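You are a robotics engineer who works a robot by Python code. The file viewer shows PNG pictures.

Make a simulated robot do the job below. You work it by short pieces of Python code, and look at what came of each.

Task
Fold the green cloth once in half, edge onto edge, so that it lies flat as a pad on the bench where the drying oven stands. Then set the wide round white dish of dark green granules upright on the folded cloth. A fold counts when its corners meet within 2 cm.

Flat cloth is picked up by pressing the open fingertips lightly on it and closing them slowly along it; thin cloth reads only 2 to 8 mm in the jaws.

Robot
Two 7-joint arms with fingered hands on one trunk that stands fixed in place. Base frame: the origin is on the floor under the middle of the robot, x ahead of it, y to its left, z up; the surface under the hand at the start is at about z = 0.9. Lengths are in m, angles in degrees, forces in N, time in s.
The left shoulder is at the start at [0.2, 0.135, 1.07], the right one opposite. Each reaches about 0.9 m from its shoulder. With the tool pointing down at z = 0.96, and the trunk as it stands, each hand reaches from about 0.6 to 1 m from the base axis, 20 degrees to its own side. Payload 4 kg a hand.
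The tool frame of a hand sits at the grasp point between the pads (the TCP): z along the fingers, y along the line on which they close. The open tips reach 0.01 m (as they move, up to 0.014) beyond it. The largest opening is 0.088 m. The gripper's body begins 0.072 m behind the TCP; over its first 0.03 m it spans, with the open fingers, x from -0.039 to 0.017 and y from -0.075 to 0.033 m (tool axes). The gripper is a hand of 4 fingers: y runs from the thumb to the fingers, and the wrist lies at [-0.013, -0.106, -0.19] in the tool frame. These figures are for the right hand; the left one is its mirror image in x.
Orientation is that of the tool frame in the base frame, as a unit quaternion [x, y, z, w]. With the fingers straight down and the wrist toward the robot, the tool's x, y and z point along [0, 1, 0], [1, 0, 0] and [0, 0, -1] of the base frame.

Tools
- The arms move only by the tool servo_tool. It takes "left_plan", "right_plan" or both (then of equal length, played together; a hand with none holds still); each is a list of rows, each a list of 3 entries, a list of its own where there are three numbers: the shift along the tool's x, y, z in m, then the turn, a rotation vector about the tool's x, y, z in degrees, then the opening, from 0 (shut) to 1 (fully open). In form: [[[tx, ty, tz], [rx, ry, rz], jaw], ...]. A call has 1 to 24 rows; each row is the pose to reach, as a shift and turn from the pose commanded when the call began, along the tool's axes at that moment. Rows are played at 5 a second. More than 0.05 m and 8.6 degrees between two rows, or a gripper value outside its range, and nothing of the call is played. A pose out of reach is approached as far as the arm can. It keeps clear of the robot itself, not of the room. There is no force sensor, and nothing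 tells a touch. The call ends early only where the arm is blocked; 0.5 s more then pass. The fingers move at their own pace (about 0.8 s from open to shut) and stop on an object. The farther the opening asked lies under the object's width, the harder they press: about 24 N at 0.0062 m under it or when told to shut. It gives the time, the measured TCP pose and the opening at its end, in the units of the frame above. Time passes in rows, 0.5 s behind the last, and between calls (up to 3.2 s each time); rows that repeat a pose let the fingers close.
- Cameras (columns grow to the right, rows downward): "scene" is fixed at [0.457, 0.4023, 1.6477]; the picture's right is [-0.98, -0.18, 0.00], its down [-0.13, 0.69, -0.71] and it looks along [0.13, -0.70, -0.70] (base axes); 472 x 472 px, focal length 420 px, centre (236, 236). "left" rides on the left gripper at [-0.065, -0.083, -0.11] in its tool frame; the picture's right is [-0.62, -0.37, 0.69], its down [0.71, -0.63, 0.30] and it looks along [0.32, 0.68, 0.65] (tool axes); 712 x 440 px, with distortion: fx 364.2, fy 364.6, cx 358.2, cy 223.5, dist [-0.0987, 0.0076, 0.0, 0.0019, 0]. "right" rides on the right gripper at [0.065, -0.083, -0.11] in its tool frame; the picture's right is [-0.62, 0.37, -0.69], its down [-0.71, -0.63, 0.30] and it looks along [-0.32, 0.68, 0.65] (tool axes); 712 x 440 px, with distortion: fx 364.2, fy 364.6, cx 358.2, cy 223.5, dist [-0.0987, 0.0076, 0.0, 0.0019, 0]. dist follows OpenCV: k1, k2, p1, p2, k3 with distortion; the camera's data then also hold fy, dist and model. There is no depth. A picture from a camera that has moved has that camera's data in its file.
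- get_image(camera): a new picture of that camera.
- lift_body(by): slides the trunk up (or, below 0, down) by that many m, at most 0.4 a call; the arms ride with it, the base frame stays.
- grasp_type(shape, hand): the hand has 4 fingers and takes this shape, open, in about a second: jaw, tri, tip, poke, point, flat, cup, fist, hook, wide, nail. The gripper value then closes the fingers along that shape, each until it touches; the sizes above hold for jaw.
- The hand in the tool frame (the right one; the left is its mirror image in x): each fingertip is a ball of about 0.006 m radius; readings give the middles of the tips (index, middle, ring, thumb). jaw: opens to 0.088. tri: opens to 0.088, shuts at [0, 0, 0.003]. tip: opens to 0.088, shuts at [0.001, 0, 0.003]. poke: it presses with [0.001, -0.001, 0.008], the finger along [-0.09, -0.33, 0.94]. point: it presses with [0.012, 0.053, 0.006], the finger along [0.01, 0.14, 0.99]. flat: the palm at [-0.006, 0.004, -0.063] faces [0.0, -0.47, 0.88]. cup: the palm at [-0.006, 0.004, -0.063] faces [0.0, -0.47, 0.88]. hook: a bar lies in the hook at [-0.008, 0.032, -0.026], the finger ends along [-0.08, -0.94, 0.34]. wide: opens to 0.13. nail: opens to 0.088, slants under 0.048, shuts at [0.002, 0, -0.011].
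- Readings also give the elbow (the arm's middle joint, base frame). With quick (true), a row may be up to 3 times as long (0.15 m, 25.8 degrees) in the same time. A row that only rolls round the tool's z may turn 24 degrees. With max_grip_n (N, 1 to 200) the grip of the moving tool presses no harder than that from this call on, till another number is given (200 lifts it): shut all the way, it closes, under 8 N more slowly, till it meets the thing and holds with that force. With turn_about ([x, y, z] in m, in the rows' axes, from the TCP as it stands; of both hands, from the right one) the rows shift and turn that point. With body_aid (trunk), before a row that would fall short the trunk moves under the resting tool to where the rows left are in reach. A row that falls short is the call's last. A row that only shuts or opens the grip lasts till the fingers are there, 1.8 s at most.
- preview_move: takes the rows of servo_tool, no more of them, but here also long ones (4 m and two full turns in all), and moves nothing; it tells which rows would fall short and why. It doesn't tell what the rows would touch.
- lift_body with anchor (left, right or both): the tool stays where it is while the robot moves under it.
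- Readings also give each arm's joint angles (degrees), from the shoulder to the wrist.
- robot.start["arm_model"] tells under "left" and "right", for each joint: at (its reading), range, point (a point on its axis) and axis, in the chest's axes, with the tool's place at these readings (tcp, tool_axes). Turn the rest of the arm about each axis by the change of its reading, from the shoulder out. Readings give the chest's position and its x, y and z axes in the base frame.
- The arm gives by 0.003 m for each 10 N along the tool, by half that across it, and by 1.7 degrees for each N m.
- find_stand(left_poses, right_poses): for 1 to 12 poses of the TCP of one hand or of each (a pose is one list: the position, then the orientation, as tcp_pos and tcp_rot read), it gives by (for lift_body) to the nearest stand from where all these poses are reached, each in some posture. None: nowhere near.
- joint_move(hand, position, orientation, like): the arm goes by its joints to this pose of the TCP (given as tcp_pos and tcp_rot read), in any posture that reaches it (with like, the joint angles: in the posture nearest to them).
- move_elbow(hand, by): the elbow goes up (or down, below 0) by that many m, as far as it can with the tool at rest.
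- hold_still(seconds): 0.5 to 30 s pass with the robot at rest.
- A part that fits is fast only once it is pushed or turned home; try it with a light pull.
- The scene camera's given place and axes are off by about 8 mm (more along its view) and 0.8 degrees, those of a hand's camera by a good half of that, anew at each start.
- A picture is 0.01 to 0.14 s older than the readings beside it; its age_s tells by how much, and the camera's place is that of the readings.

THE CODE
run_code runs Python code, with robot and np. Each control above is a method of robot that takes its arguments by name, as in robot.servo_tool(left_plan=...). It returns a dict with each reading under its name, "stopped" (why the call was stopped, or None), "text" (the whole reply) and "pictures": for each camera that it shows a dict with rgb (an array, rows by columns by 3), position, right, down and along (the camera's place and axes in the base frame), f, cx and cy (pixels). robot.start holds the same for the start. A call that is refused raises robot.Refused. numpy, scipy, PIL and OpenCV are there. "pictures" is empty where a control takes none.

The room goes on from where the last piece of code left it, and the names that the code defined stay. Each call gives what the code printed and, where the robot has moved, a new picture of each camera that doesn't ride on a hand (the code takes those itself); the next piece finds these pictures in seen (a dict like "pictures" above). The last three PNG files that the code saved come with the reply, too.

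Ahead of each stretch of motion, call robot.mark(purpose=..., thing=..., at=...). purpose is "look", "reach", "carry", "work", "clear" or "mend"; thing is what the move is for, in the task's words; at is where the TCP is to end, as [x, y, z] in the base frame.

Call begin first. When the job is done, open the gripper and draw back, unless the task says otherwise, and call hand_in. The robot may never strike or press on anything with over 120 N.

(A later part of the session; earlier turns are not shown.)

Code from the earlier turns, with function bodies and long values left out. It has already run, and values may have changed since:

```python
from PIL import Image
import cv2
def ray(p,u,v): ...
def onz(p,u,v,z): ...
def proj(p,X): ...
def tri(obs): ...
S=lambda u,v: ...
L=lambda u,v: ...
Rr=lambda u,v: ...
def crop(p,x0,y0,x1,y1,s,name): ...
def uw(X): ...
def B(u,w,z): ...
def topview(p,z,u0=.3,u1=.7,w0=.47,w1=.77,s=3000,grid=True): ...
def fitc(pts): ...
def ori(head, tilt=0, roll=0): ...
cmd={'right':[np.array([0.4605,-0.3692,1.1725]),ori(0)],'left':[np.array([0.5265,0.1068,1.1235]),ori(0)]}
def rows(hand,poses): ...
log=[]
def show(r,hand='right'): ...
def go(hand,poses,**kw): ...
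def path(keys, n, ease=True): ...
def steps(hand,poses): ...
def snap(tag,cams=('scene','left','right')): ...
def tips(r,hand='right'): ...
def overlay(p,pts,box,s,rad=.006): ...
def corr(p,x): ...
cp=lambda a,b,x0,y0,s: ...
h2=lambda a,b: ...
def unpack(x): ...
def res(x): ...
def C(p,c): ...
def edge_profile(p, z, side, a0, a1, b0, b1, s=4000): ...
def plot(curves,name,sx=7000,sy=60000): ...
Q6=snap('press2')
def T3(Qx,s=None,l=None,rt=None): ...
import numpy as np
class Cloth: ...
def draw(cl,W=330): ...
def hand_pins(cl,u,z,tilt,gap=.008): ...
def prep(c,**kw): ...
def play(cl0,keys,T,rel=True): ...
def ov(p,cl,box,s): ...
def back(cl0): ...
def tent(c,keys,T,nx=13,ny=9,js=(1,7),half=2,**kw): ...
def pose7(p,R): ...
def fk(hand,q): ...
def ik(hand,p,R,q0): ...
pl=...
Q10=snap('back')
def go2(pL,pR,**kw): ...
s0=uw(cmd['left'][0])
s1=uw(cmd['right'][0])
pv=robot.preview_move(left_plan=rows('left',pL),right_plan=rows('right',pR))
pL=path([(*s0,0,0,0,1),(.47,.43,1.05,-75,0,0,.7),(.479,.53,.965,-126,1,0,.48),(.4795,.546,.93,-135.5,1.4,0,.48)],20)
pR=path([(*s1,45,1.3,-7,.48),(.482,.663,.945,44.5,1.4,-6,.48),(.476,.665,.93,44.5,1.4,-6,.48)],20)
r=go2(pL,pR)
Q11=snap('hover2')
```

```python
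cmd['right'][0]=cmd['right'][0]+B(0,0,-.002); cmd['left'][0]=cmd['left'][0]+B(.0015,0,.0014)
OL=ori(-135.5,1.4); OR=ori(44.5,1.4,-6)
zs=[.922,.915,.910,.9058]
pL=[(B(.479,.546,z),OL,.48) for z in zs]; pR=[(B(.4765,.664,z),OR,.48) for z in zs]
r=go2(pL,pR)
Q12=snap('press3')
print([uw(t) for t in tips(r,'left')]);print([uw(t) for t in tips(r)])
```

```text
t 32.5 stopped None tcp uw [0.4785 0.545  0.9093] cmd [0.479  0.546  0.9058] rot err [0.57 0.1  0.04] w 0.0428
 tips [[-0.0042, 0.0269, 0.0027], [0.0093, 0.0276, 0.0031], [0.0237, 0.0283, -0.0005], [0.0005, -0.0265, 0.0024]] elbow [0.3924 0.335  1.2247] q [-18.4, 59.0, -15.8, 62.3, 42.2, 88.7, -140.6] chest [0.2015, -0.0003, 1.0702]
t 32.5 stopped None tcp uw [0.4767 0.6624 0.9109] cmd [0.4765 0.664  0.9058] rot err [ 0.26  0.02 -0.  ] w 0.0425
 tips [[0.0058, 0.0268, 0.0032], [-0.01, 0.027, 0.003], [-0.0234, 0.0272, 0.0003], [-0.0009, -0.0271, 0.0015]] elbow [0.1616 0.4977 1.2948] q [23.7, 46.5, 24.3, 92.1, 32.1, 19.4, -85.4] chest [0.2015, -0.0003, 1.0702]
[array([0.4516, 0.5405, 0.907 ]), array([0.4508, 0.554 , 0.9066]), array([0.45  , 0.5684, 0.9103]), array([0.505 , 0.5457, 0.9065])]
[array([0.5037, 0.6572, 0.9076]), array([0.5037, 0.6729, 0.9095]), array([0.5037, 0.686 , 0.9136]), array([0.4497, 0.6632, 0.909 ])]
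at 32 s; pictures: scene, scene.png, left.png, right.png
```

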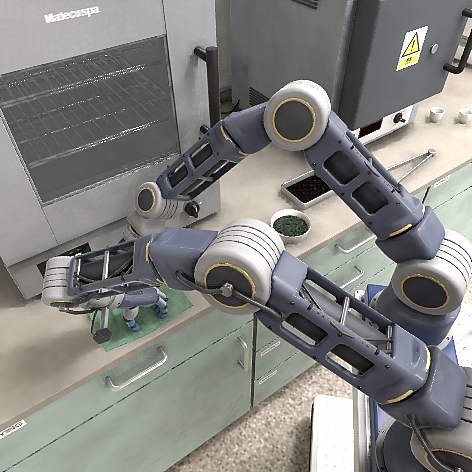

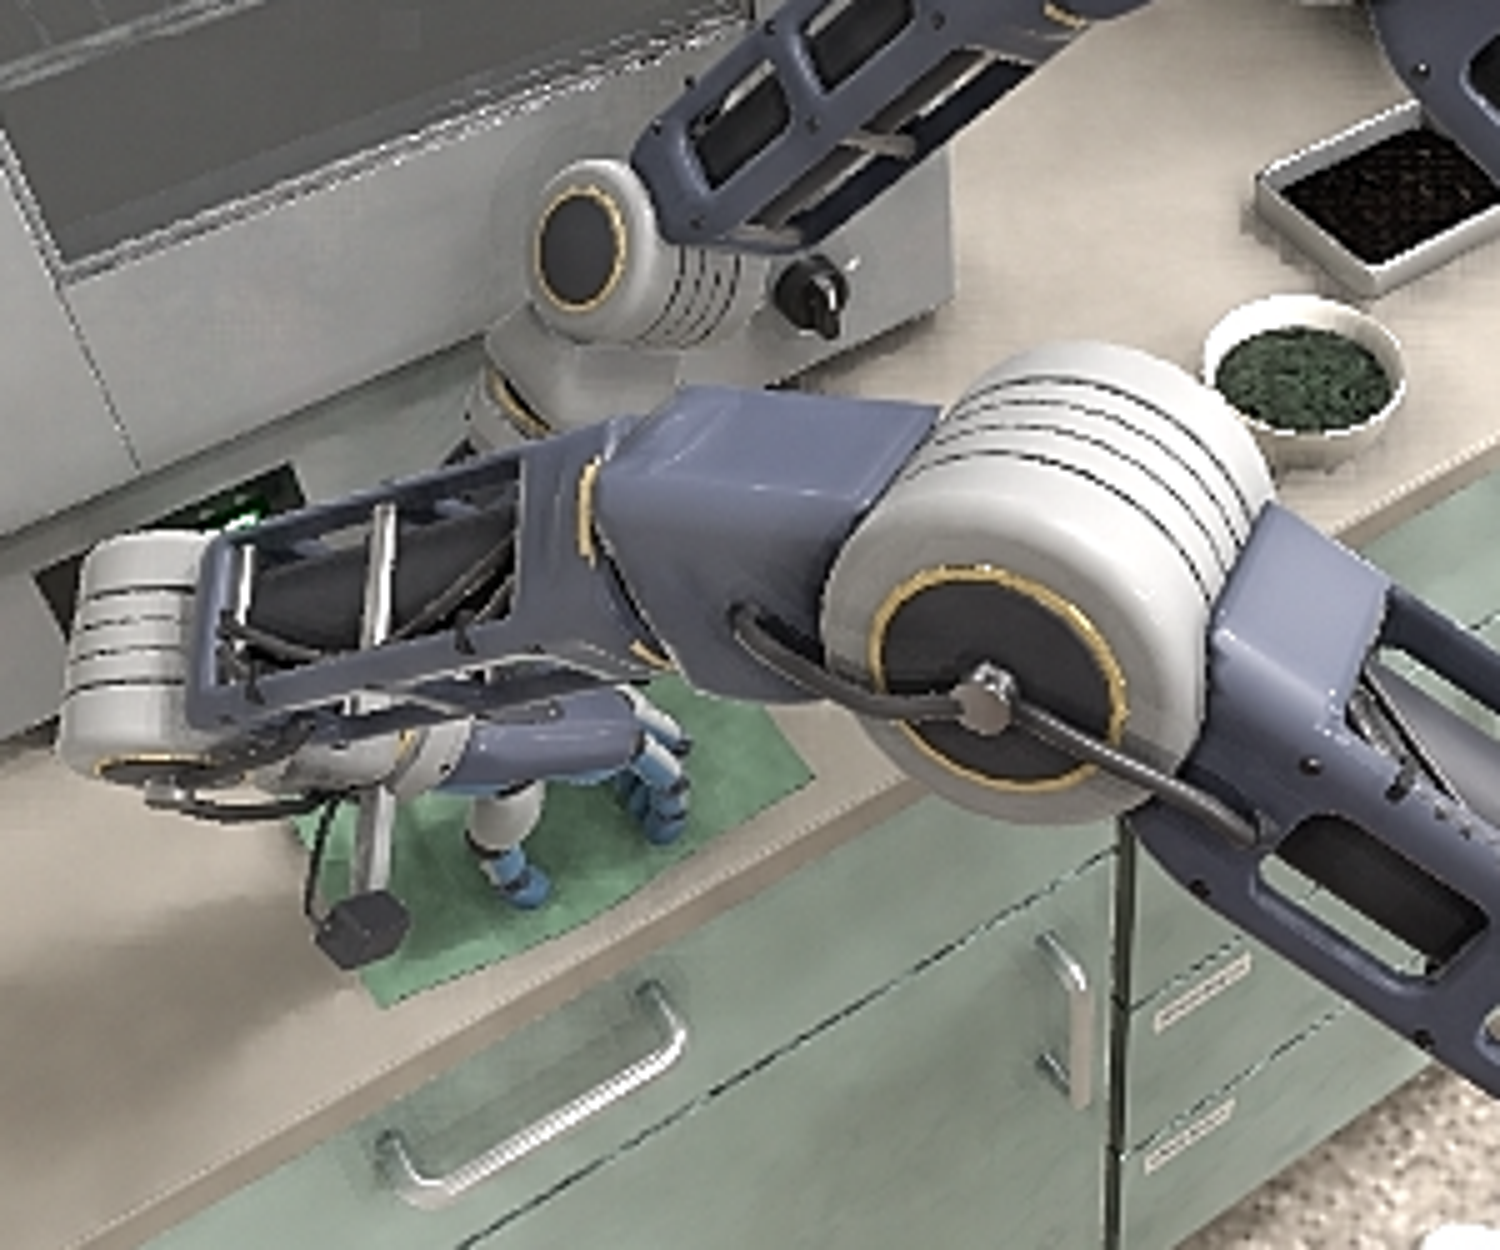

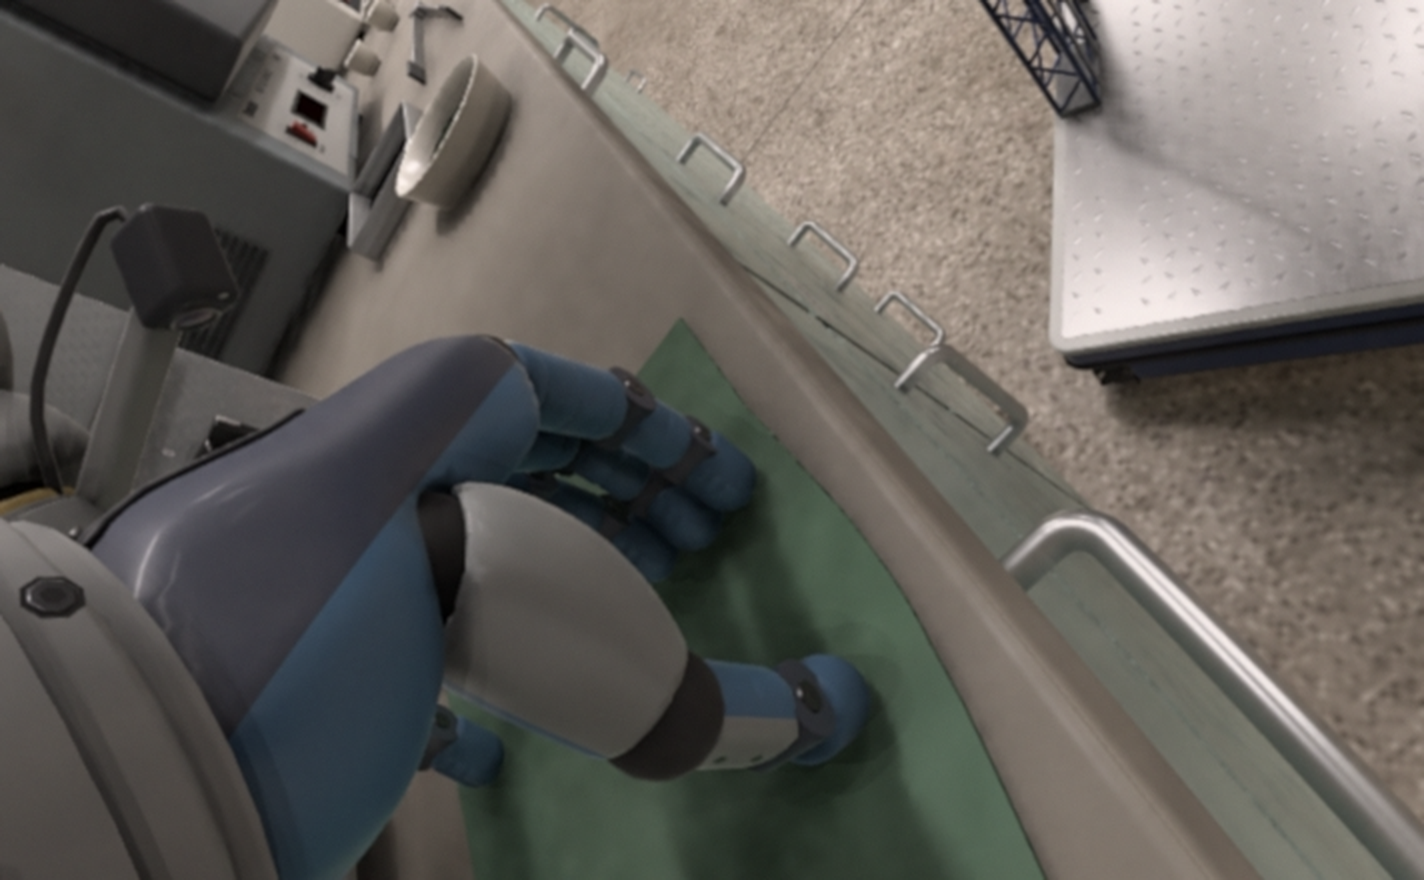

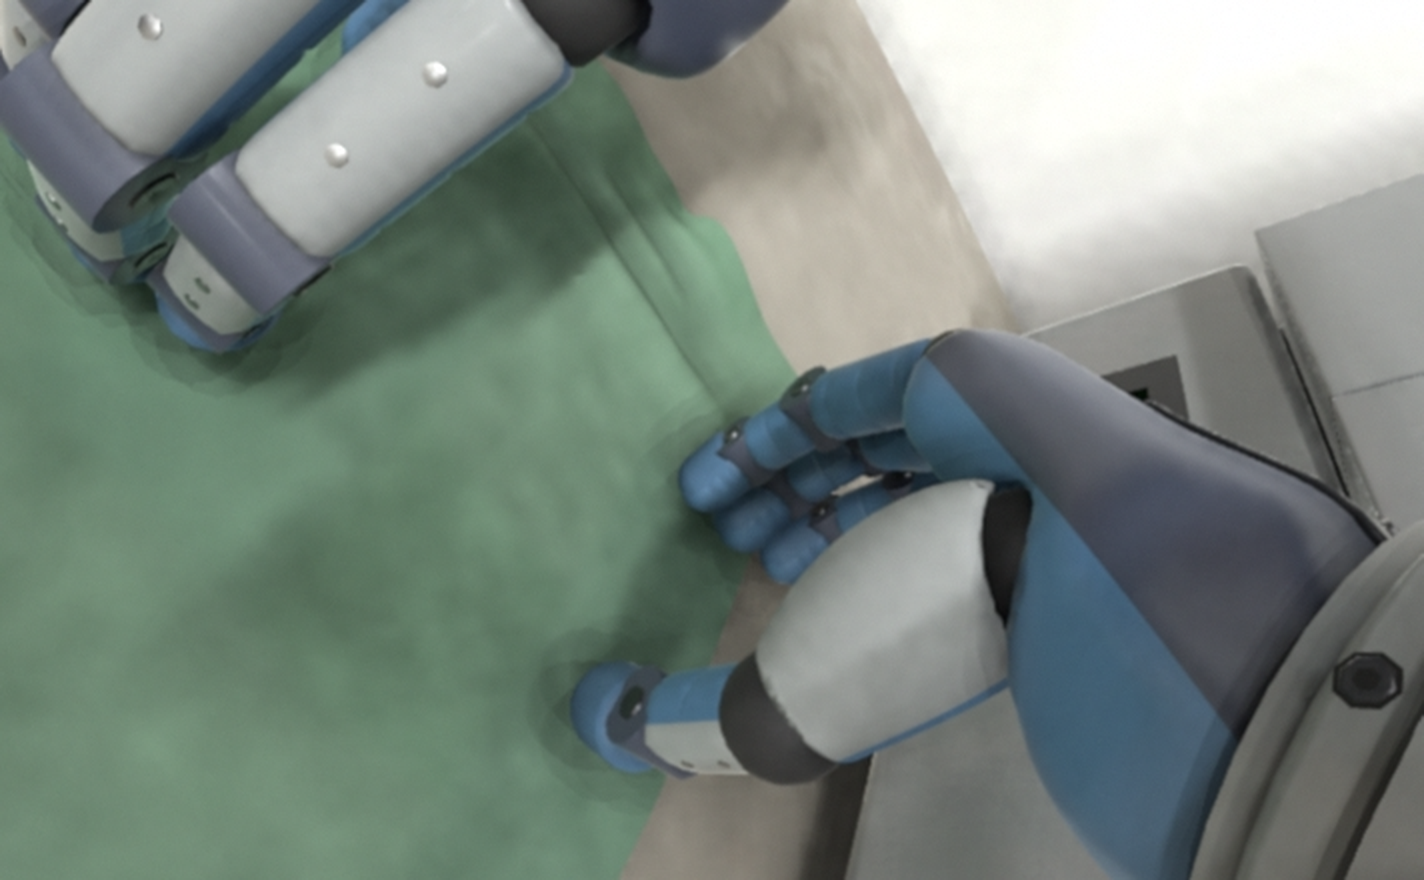

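```python
def shift(a,b,box):
    x0,y0,x1,y1=box
    A=cv2.cvtColor(a['rgb'],cv2.COLOR_RGB2GRAY).astype(np.float32);Bm=cv2.cvtColor(b['rgb'],cv2.COLOR_RGB2GRAY).astype(np.float32)
    A=cv2.resize(A[y0-5:y1+5,x0-5:x1+5],None,fx=8,fy=8,interpolation=cv2.INTER_CUBIC);Bm=cv2.resize(Bm[y0-5:y1+5,x0-5:x1+5],None,fx=8,fy=8,interpolation=cv2.INTER_CUBIC)
    m=cv2.matchTemplate(Bm,A[40:-40,40:-40],cv2.TM_CCOEFF_NORMED); _,mx,_,l=cv2.minMaxLoc(m); return ((l[0]-40)/8,(l[1]-40)/8,round(mx,2))
print('R thumb',shift(Q11['right'],Q12['right'],(305,338,340,375)),'index',shift(Q11['right'],Q12['right'],(358,214,385,245)),'mid',shift(Q11['right'],Q12['right'],(380,240,405,262)))
print('R earlier thumb',shift(Q10['right'],Q6['right'],(305,338,340,375)),'index',shift(Q10['right'],Q6['right'],(358,214,385,245)),'mid',shift(Q10['right'],Q6['right'],(380,240,405,262)))
print('L thumb',shift(Q11['left'],Q12['left'],(380,335,415,372)),'index',shift(Q11['left'],Q12['left'],(335,213,362,240)),'mid',shift(Q11['left'],Q12['left'],(315,238,340,260)))
a=np.array(crop(Q11['left'],290,170,460,400,4,'a.png'));b=np.array(crop(Q12['left'],290,170,460,400,4,'a.png'))
Image.fromarray(np.clip(np.hstack([a,b])*1.8,0,255).astype(np.uint8)).save('a.png')
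```

```text
R thumb (-0.125, 1.5, 1.0) index (0.0, -0.125, 0.99) mid (0.0, 0.25, 0.99)
R earlier thumb (-0.5, -0.25, 0.99) index (-0.625, 0.5, 0.89) mid (-0.25, 0.5, 0.97)
L thumb (0.125, 0.375, 0.99) index (0.0, -0.125, 0.99) mid (-0.125, -0.125, 0.98)
at 32 s; pictures: a.png
```

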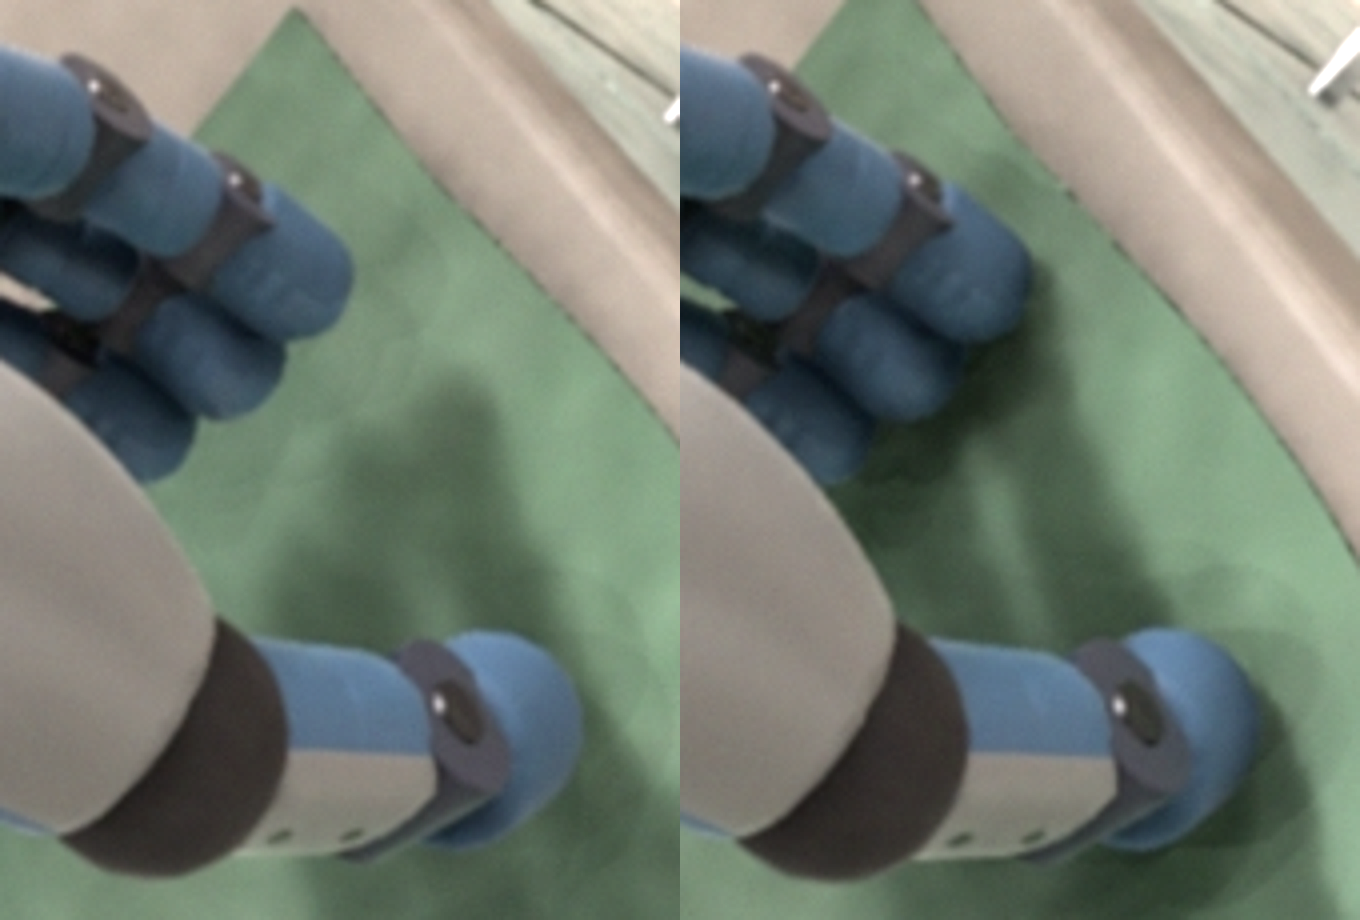

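```python
js=[.48,.44,.40,.36]
pL=[(B(.479,.546,.9046),ori(-135.5,t),j) for j,t in zip(js,[.7,.7,.8,.9])]
pR=[(B(.4765,.664,.9055),ori(44.5,t,-5.5),j) for j,t in zip(js,[.9,.9,1,1.1])]
r=go2(pL,pR,max_grip_n=14)
Q13=snap('half2')
print([uw(t) for t in tips(r,'left')]);print([uw(t) for t in tips(r)])
Image.fromarray(np.vstack([topview(C(Q12['scene'],'scene'),.901,.35,.65,.5,.72,2500),topview(C(Q13['scene'],'scene'),.901,.35,.65,.5,.72,2500)])).save('scene.png')
```

```text
t 34.0 stopped None tcp uw [0.4769 0.5477 0.9098] cmd [0.479  0.546  0.9046] rot err [-0.03  0.14  0.04] w 0.0282
 tips [[-0.0055, 0.0189, 0.0028], [0.0092, 0.02, 0.003], [0.023, 0.0223, -0.0005], [-0.0003, -0.0162, 0.0012]] elbow [0.3924 0.335  1.2247] q [-18.4, 58.9, -15.6, 62.5, 42.3, 88.5, -140.7] chest [0.2016, -0.0004, 1.07]
t 34.0 stopped None tcp uw [0.4772 0.6632 0.9107] cmd [0.4765 0.664  0.9055] rot err [0.02 0.23 0.18] w 0.029
 tips [[0.0047, 0.0181, 0.0033], [-0.0091, 0.0207, 0.0024], [-0.0231, 0.0223, -0.0003], [-0.0005, -0.0181, 0.0012]] elbow [0.1649 0.4975 1.2922] q [23.5, 46.7, 23.9, 91.4, 32.0, 20.4, -84.8] chest [0.2016, -0.0004, 1.07]
[array([0.4581, 0.542 , 0.9073]), array([0.4568, 0.5567, 0.9071]), array([0.4544, 0.5704, 0.9107]), array([0.4931, 0.5475, 0.9083])]
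[array([0.4954, 0.659 , 0.9073]), array([0.4978, 0.6727, 0.9095]), array([0.4992, 0.6864, 0.9135]), array([0.4591, 0.6636, 0.9092])]
at 35 s; pictures: scene, left.png, right.png, scene.png
```

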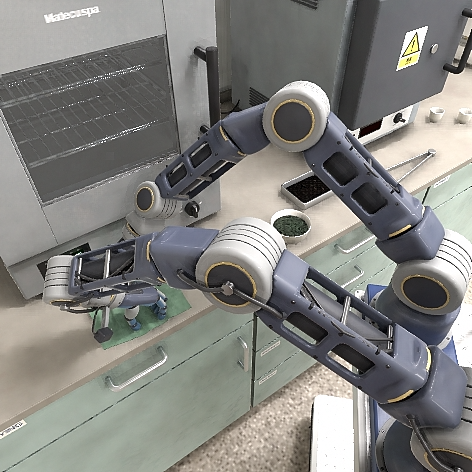

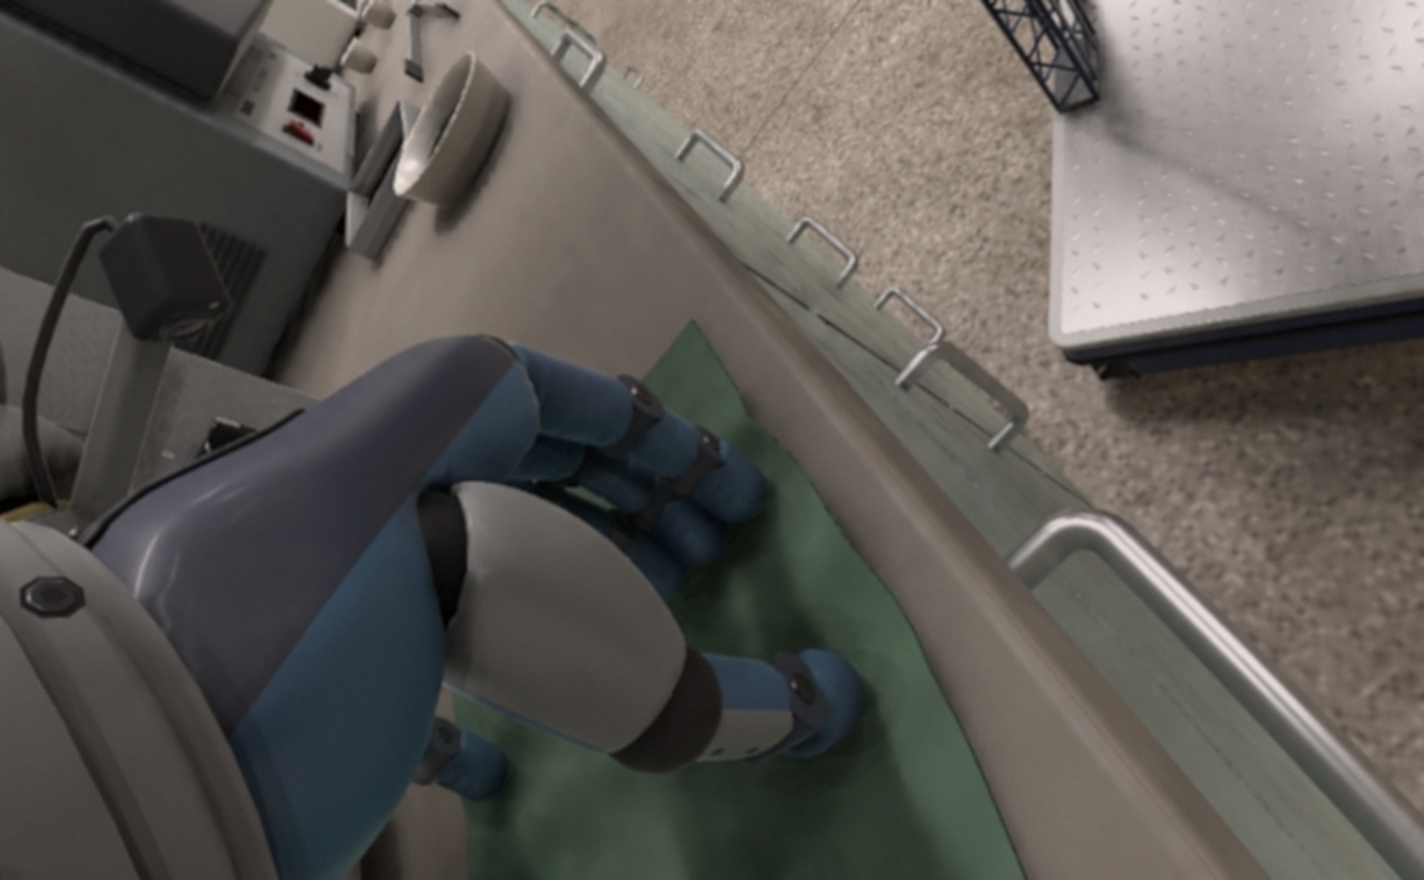

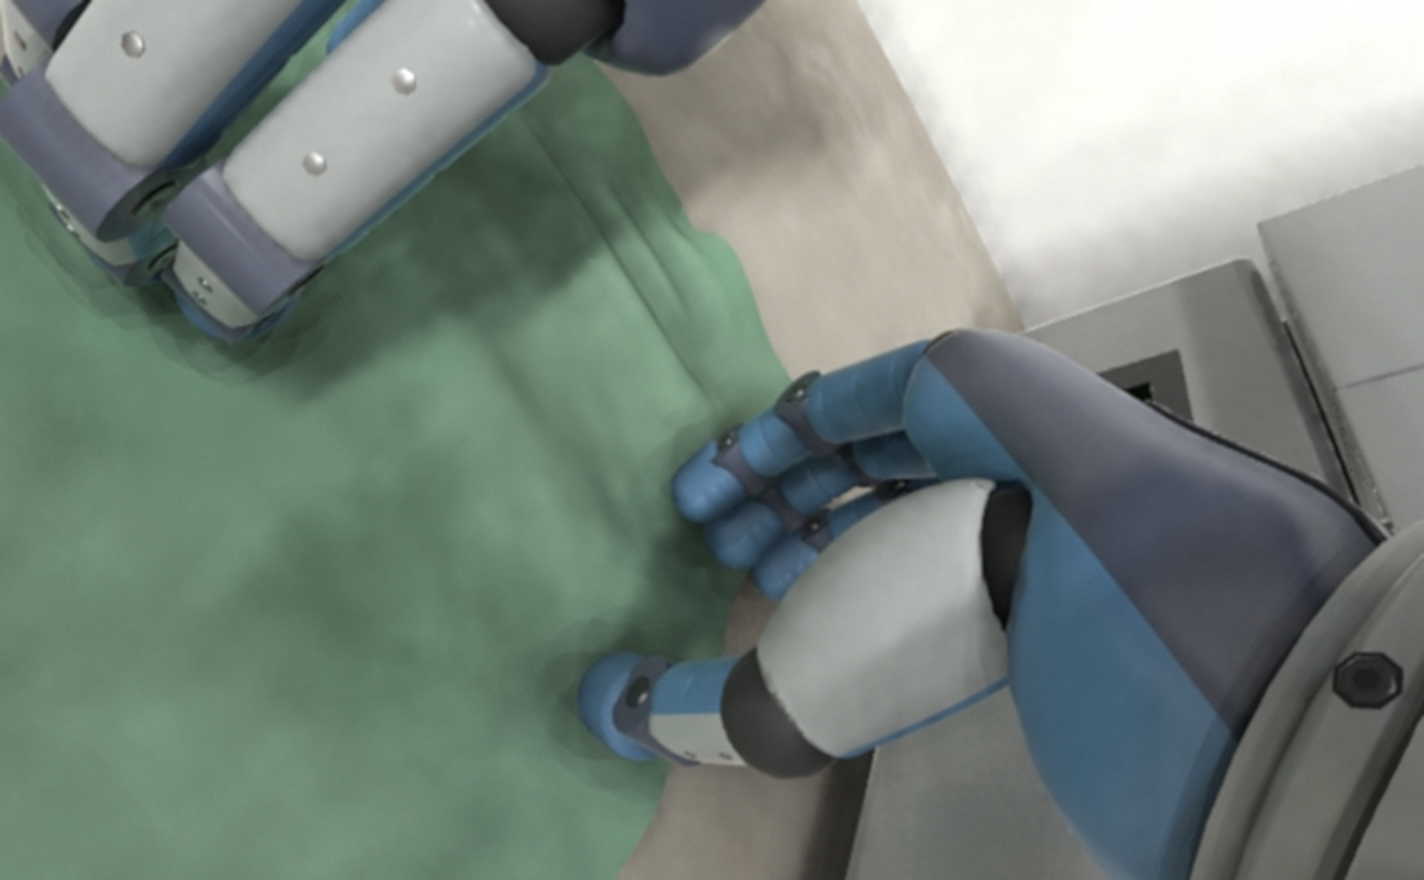

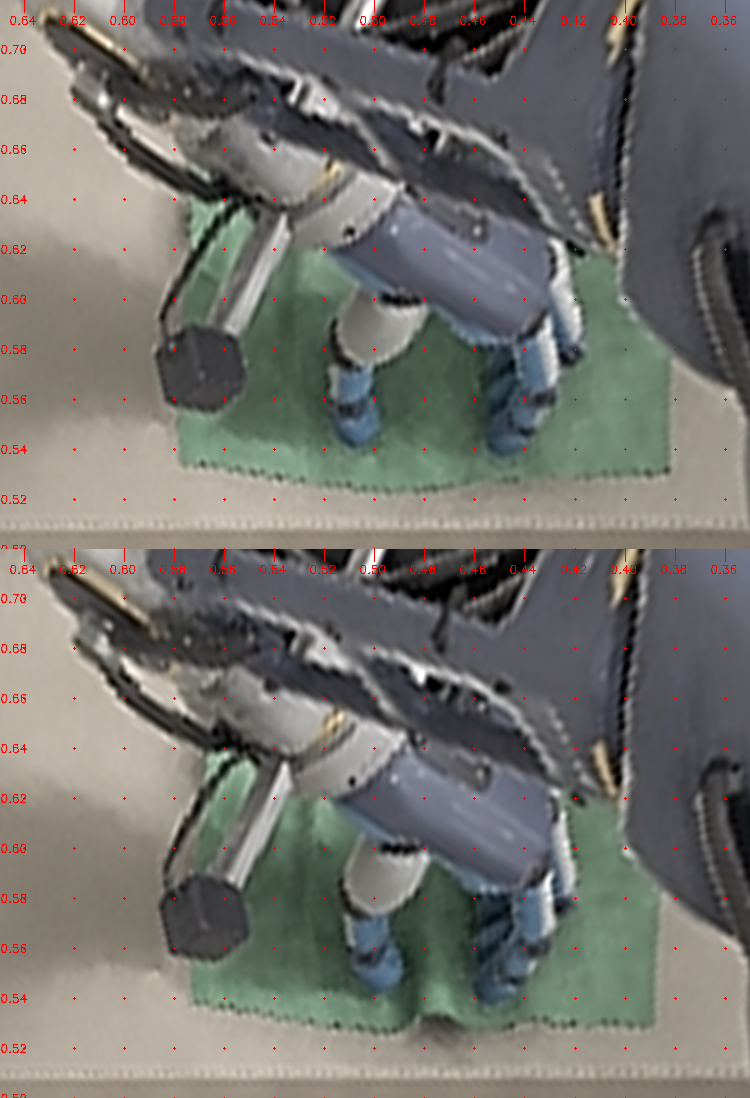

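```python
js=[.31,.26,.21,.14,.07,0,0]
pL=[(B(.479+.002*min(i+1,4)/4,.546,.9048),ori(-135.5,1.2),j) for i,j in enumerate(js)]
pR=[(B(.4765-.002*min(i+1,4)/4,.664,.9052),ori(44.5,1.3,-5.5),j) for i,j in enumerate(js)]
r=go2(pL,pR,max_grip_n=14)
Q14=snap('shut2')
print([uw(t) for t in tips(r,'left')]);print([uw(t) for t in tips(r)])
Image.fromarray(np.vstack([topview(C(Q12['scene'],'scene'),.901,.35,.65,.5,.72,2500),topview(C(Q14['scene'],'scene'),.901,.35,.65,.5,.72,2500)])).save('scene.png')
```

```text
t 37.0 stopped None tcp uw [0.4801 0.5466 0.9083] cmd [0.481  0.546  0.9048] rot err [-0.23 -0.15  0.14] w 0.008
 tips [[-0.0054, 0.0076, 0.0016], [0.0087, 0.0074, 0.0019], [0.0229, 0.0058, -0.0002], [0.0001, -0.0026, 0.0005]] elbow [0.3972 0.333  1.2192] q [-17.9, 59.6, -15.5, 61.2, 42.2, 89.5, -140.4] chest [0.2017, -0.0004, 1.0699]
t 37.0 stopped None tcp uw [0.4751 0.6638 0.9087] cmd [0.4745 0.664  0.9052] rot err [-0.42 -0.12  0.19] w 0.0085
 tips [[0.0051, 0.0086, 0.002], [-0.0092, 0.0075, 0.0012], [-0.0228, 0.0061, 0.0005], [0.001, -0.0029, -0.0003]] elbow [0.1593 0.4977 1.2913] q [24.6, 46.7, 25.0, 92.2, 32.3, 19.3, -85.7] chest [0.2017, -0.0004, 1.0699]
[array([0.4725, 0.5411, 0.9069]), array([0.4726, 0.5552, 0.9066]), array([0.4741, 0.5694, 0.9086]), array([0.4827, 0.5467, 0.9077])]
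[array([0.4838, 0.659 , 0.9065]), array([0.4825, 0.6731, 0.9086]), array([0.4809, 0.6866, 0.9106]), array([0.4722, 0.6627, 0.9088])]
at 37 s; pictures: scene, left.png, right.png, scene.png
```

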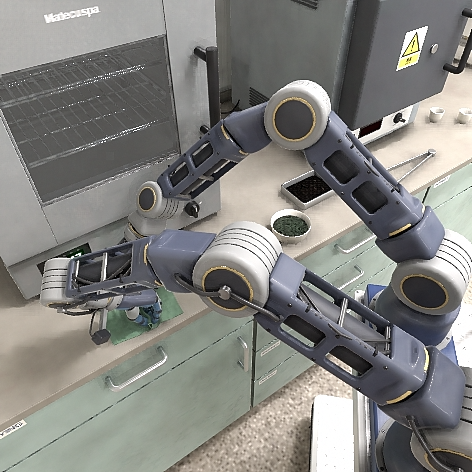

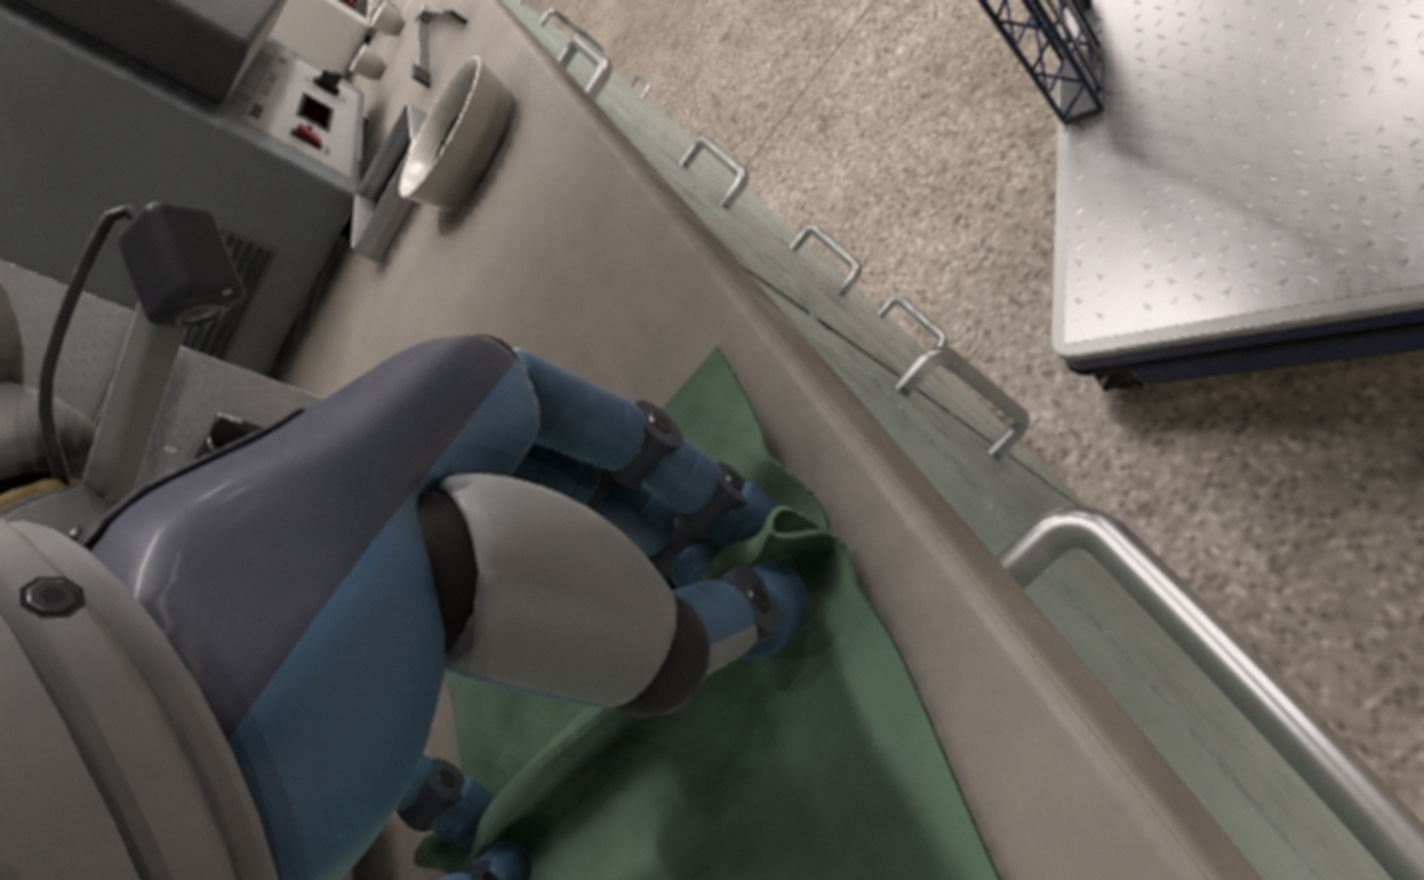

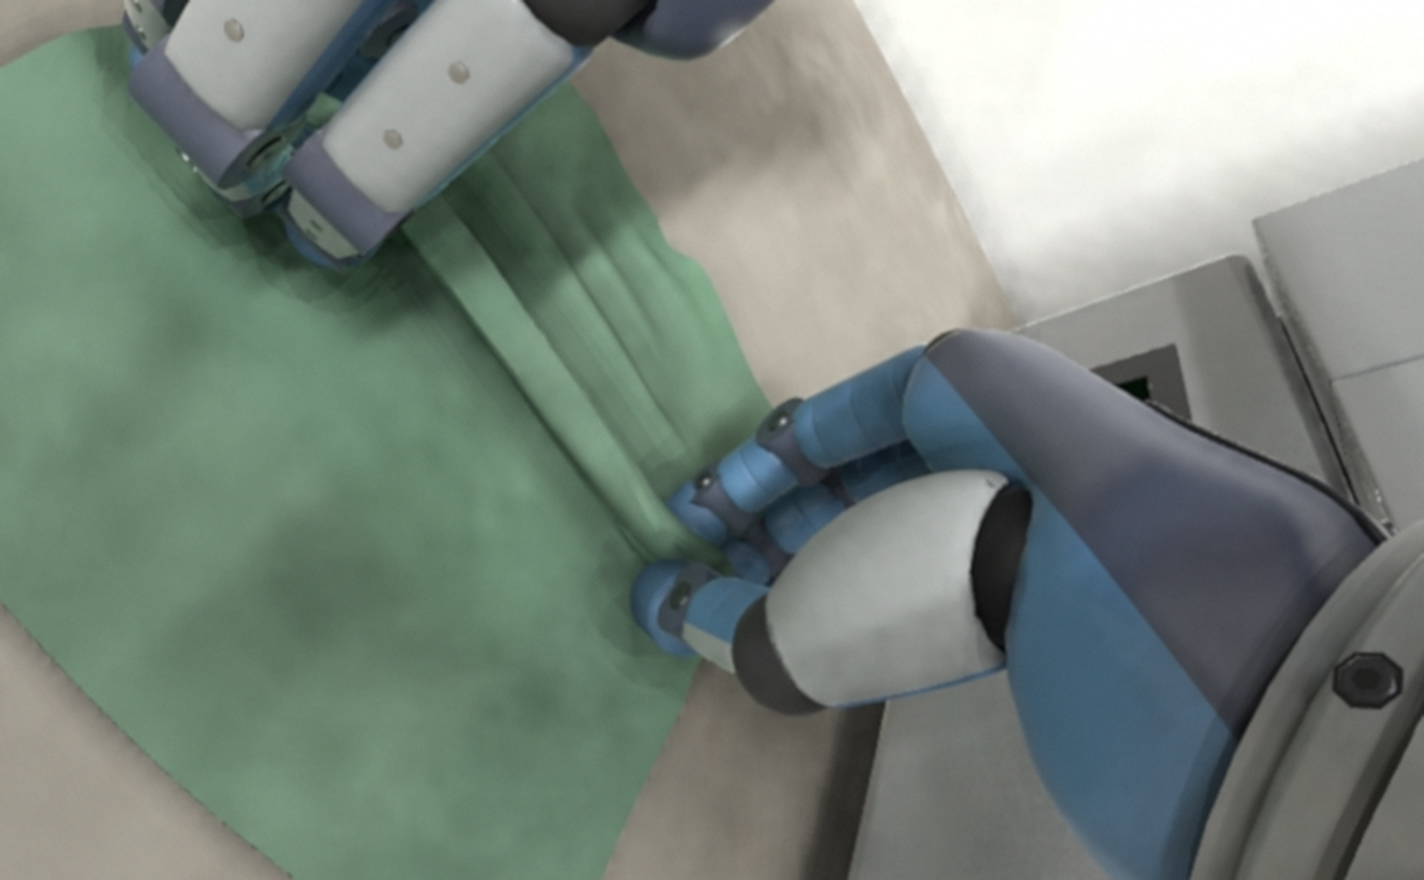

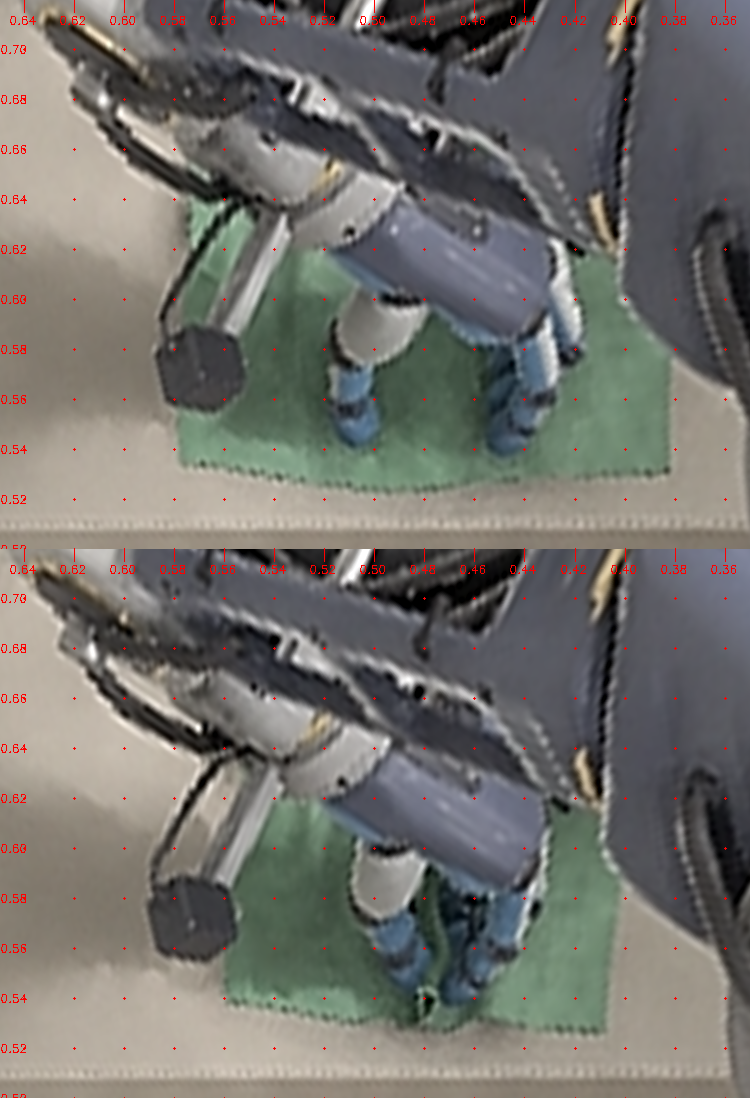

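```python
def pair(keys):
    pL=[];pR=[]
    for u,z,t,ro,j,*dw in keys:
        dw=dw[0] if dw else 0
        pL.append((B(u+.003,.546+dw,z),ori(-135.5,1.2-t),j)); pR.append((B(u-.003,.664+dw,z),ori(44.5,1.3+t,ro),j))
    return pL,pR
up=[(.478,.913,0,-5.5,0),(.479,.924,0,-5.5,0),(.483,.938,.5,-6,0),(.489,.953,1,-6,0),(.497,.968,2,-6.5,0),(.507,.982,3,-7,0),(.517,.993,4,-7.5,0),(.524,.999,4.5,-8,0)]
dn=[(.522,.992,5,-8,0),(.514,.980,5.5,-8.5,0),(.503,.966,6,-9,0),(.490,.952,7,-9.5,0),(.476,.939,8,-10,0),(.462,.929,9,-10,0),(.450,.922,9.5,-10,0),(.440,.918,10,-10,0)]
pL,pR=pair(up+dn)
print(robot.preview_move(left_plan=rows('left',pL),right_plan=rows('right',pR))['text'])
robot.mark(purpose='work',thing='green cloth',at=[float(a) for a in B(.527,.546,.999)])
r=go2(*pair(up))
Q15=snap('hang')
```

```text
every row is in reach
left fingertips at the last pose, as now bent (base frame): [[0.689, -0.075, 0.914], [0.7, -0.085, 0.914], [0.711, -0.094, 0.916], [0.7, -0.072, 0.917]]
right fingertips at the last pose, as now bent (base frame): [[0.781, -0.152, 0.917], [0.789, -0.163, 0.92], [0.797, -0.174, 0.924], [0.775, -0.162, 0.918]]
t 39.1 stopped None tcp uw [0.5255 0.5456 0.9983] cmd [0.527 0.546 0.999] rot err [-0.22 -0.05  0.04] w 0.0054
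 tips [[-0.0063, 0.0066, 0.0033], [0.0089, 0.0062, 0.002], [0.0224, 0.0044, 0.0009], [0.0001, -0.0026, 0.0005]] elbow [0.4083 0.3207 1.2356] q [-14.5, 57.0, -16.0, 48.3, 38.1, 99.8, -134.3] chest [0.2016, 0.0001, 1.069]
t 39.1 stopped None tcp uw [0.5197 0.6621 0.9984] cmd [0.521 0.664 0.999] rot err [0.19 0.26 0.07] w 0.0065
 tips [[0.0062, 0.0071, 0.0017], [-0.0088, 0.006, 0.0022], [-0.0231, 0.0035, -0.0004], [0.0011, -0.002, 0.0004]] elbow [0.1736 0.4594 1.3233] q [18.2, 40.2, 20.9, 85.8, 33.5, 25.6, -79.4] chest [0.2016, 0.0001, 1.069]
at 40 s; pictures: scene, scene.png, left.png, right.png
```

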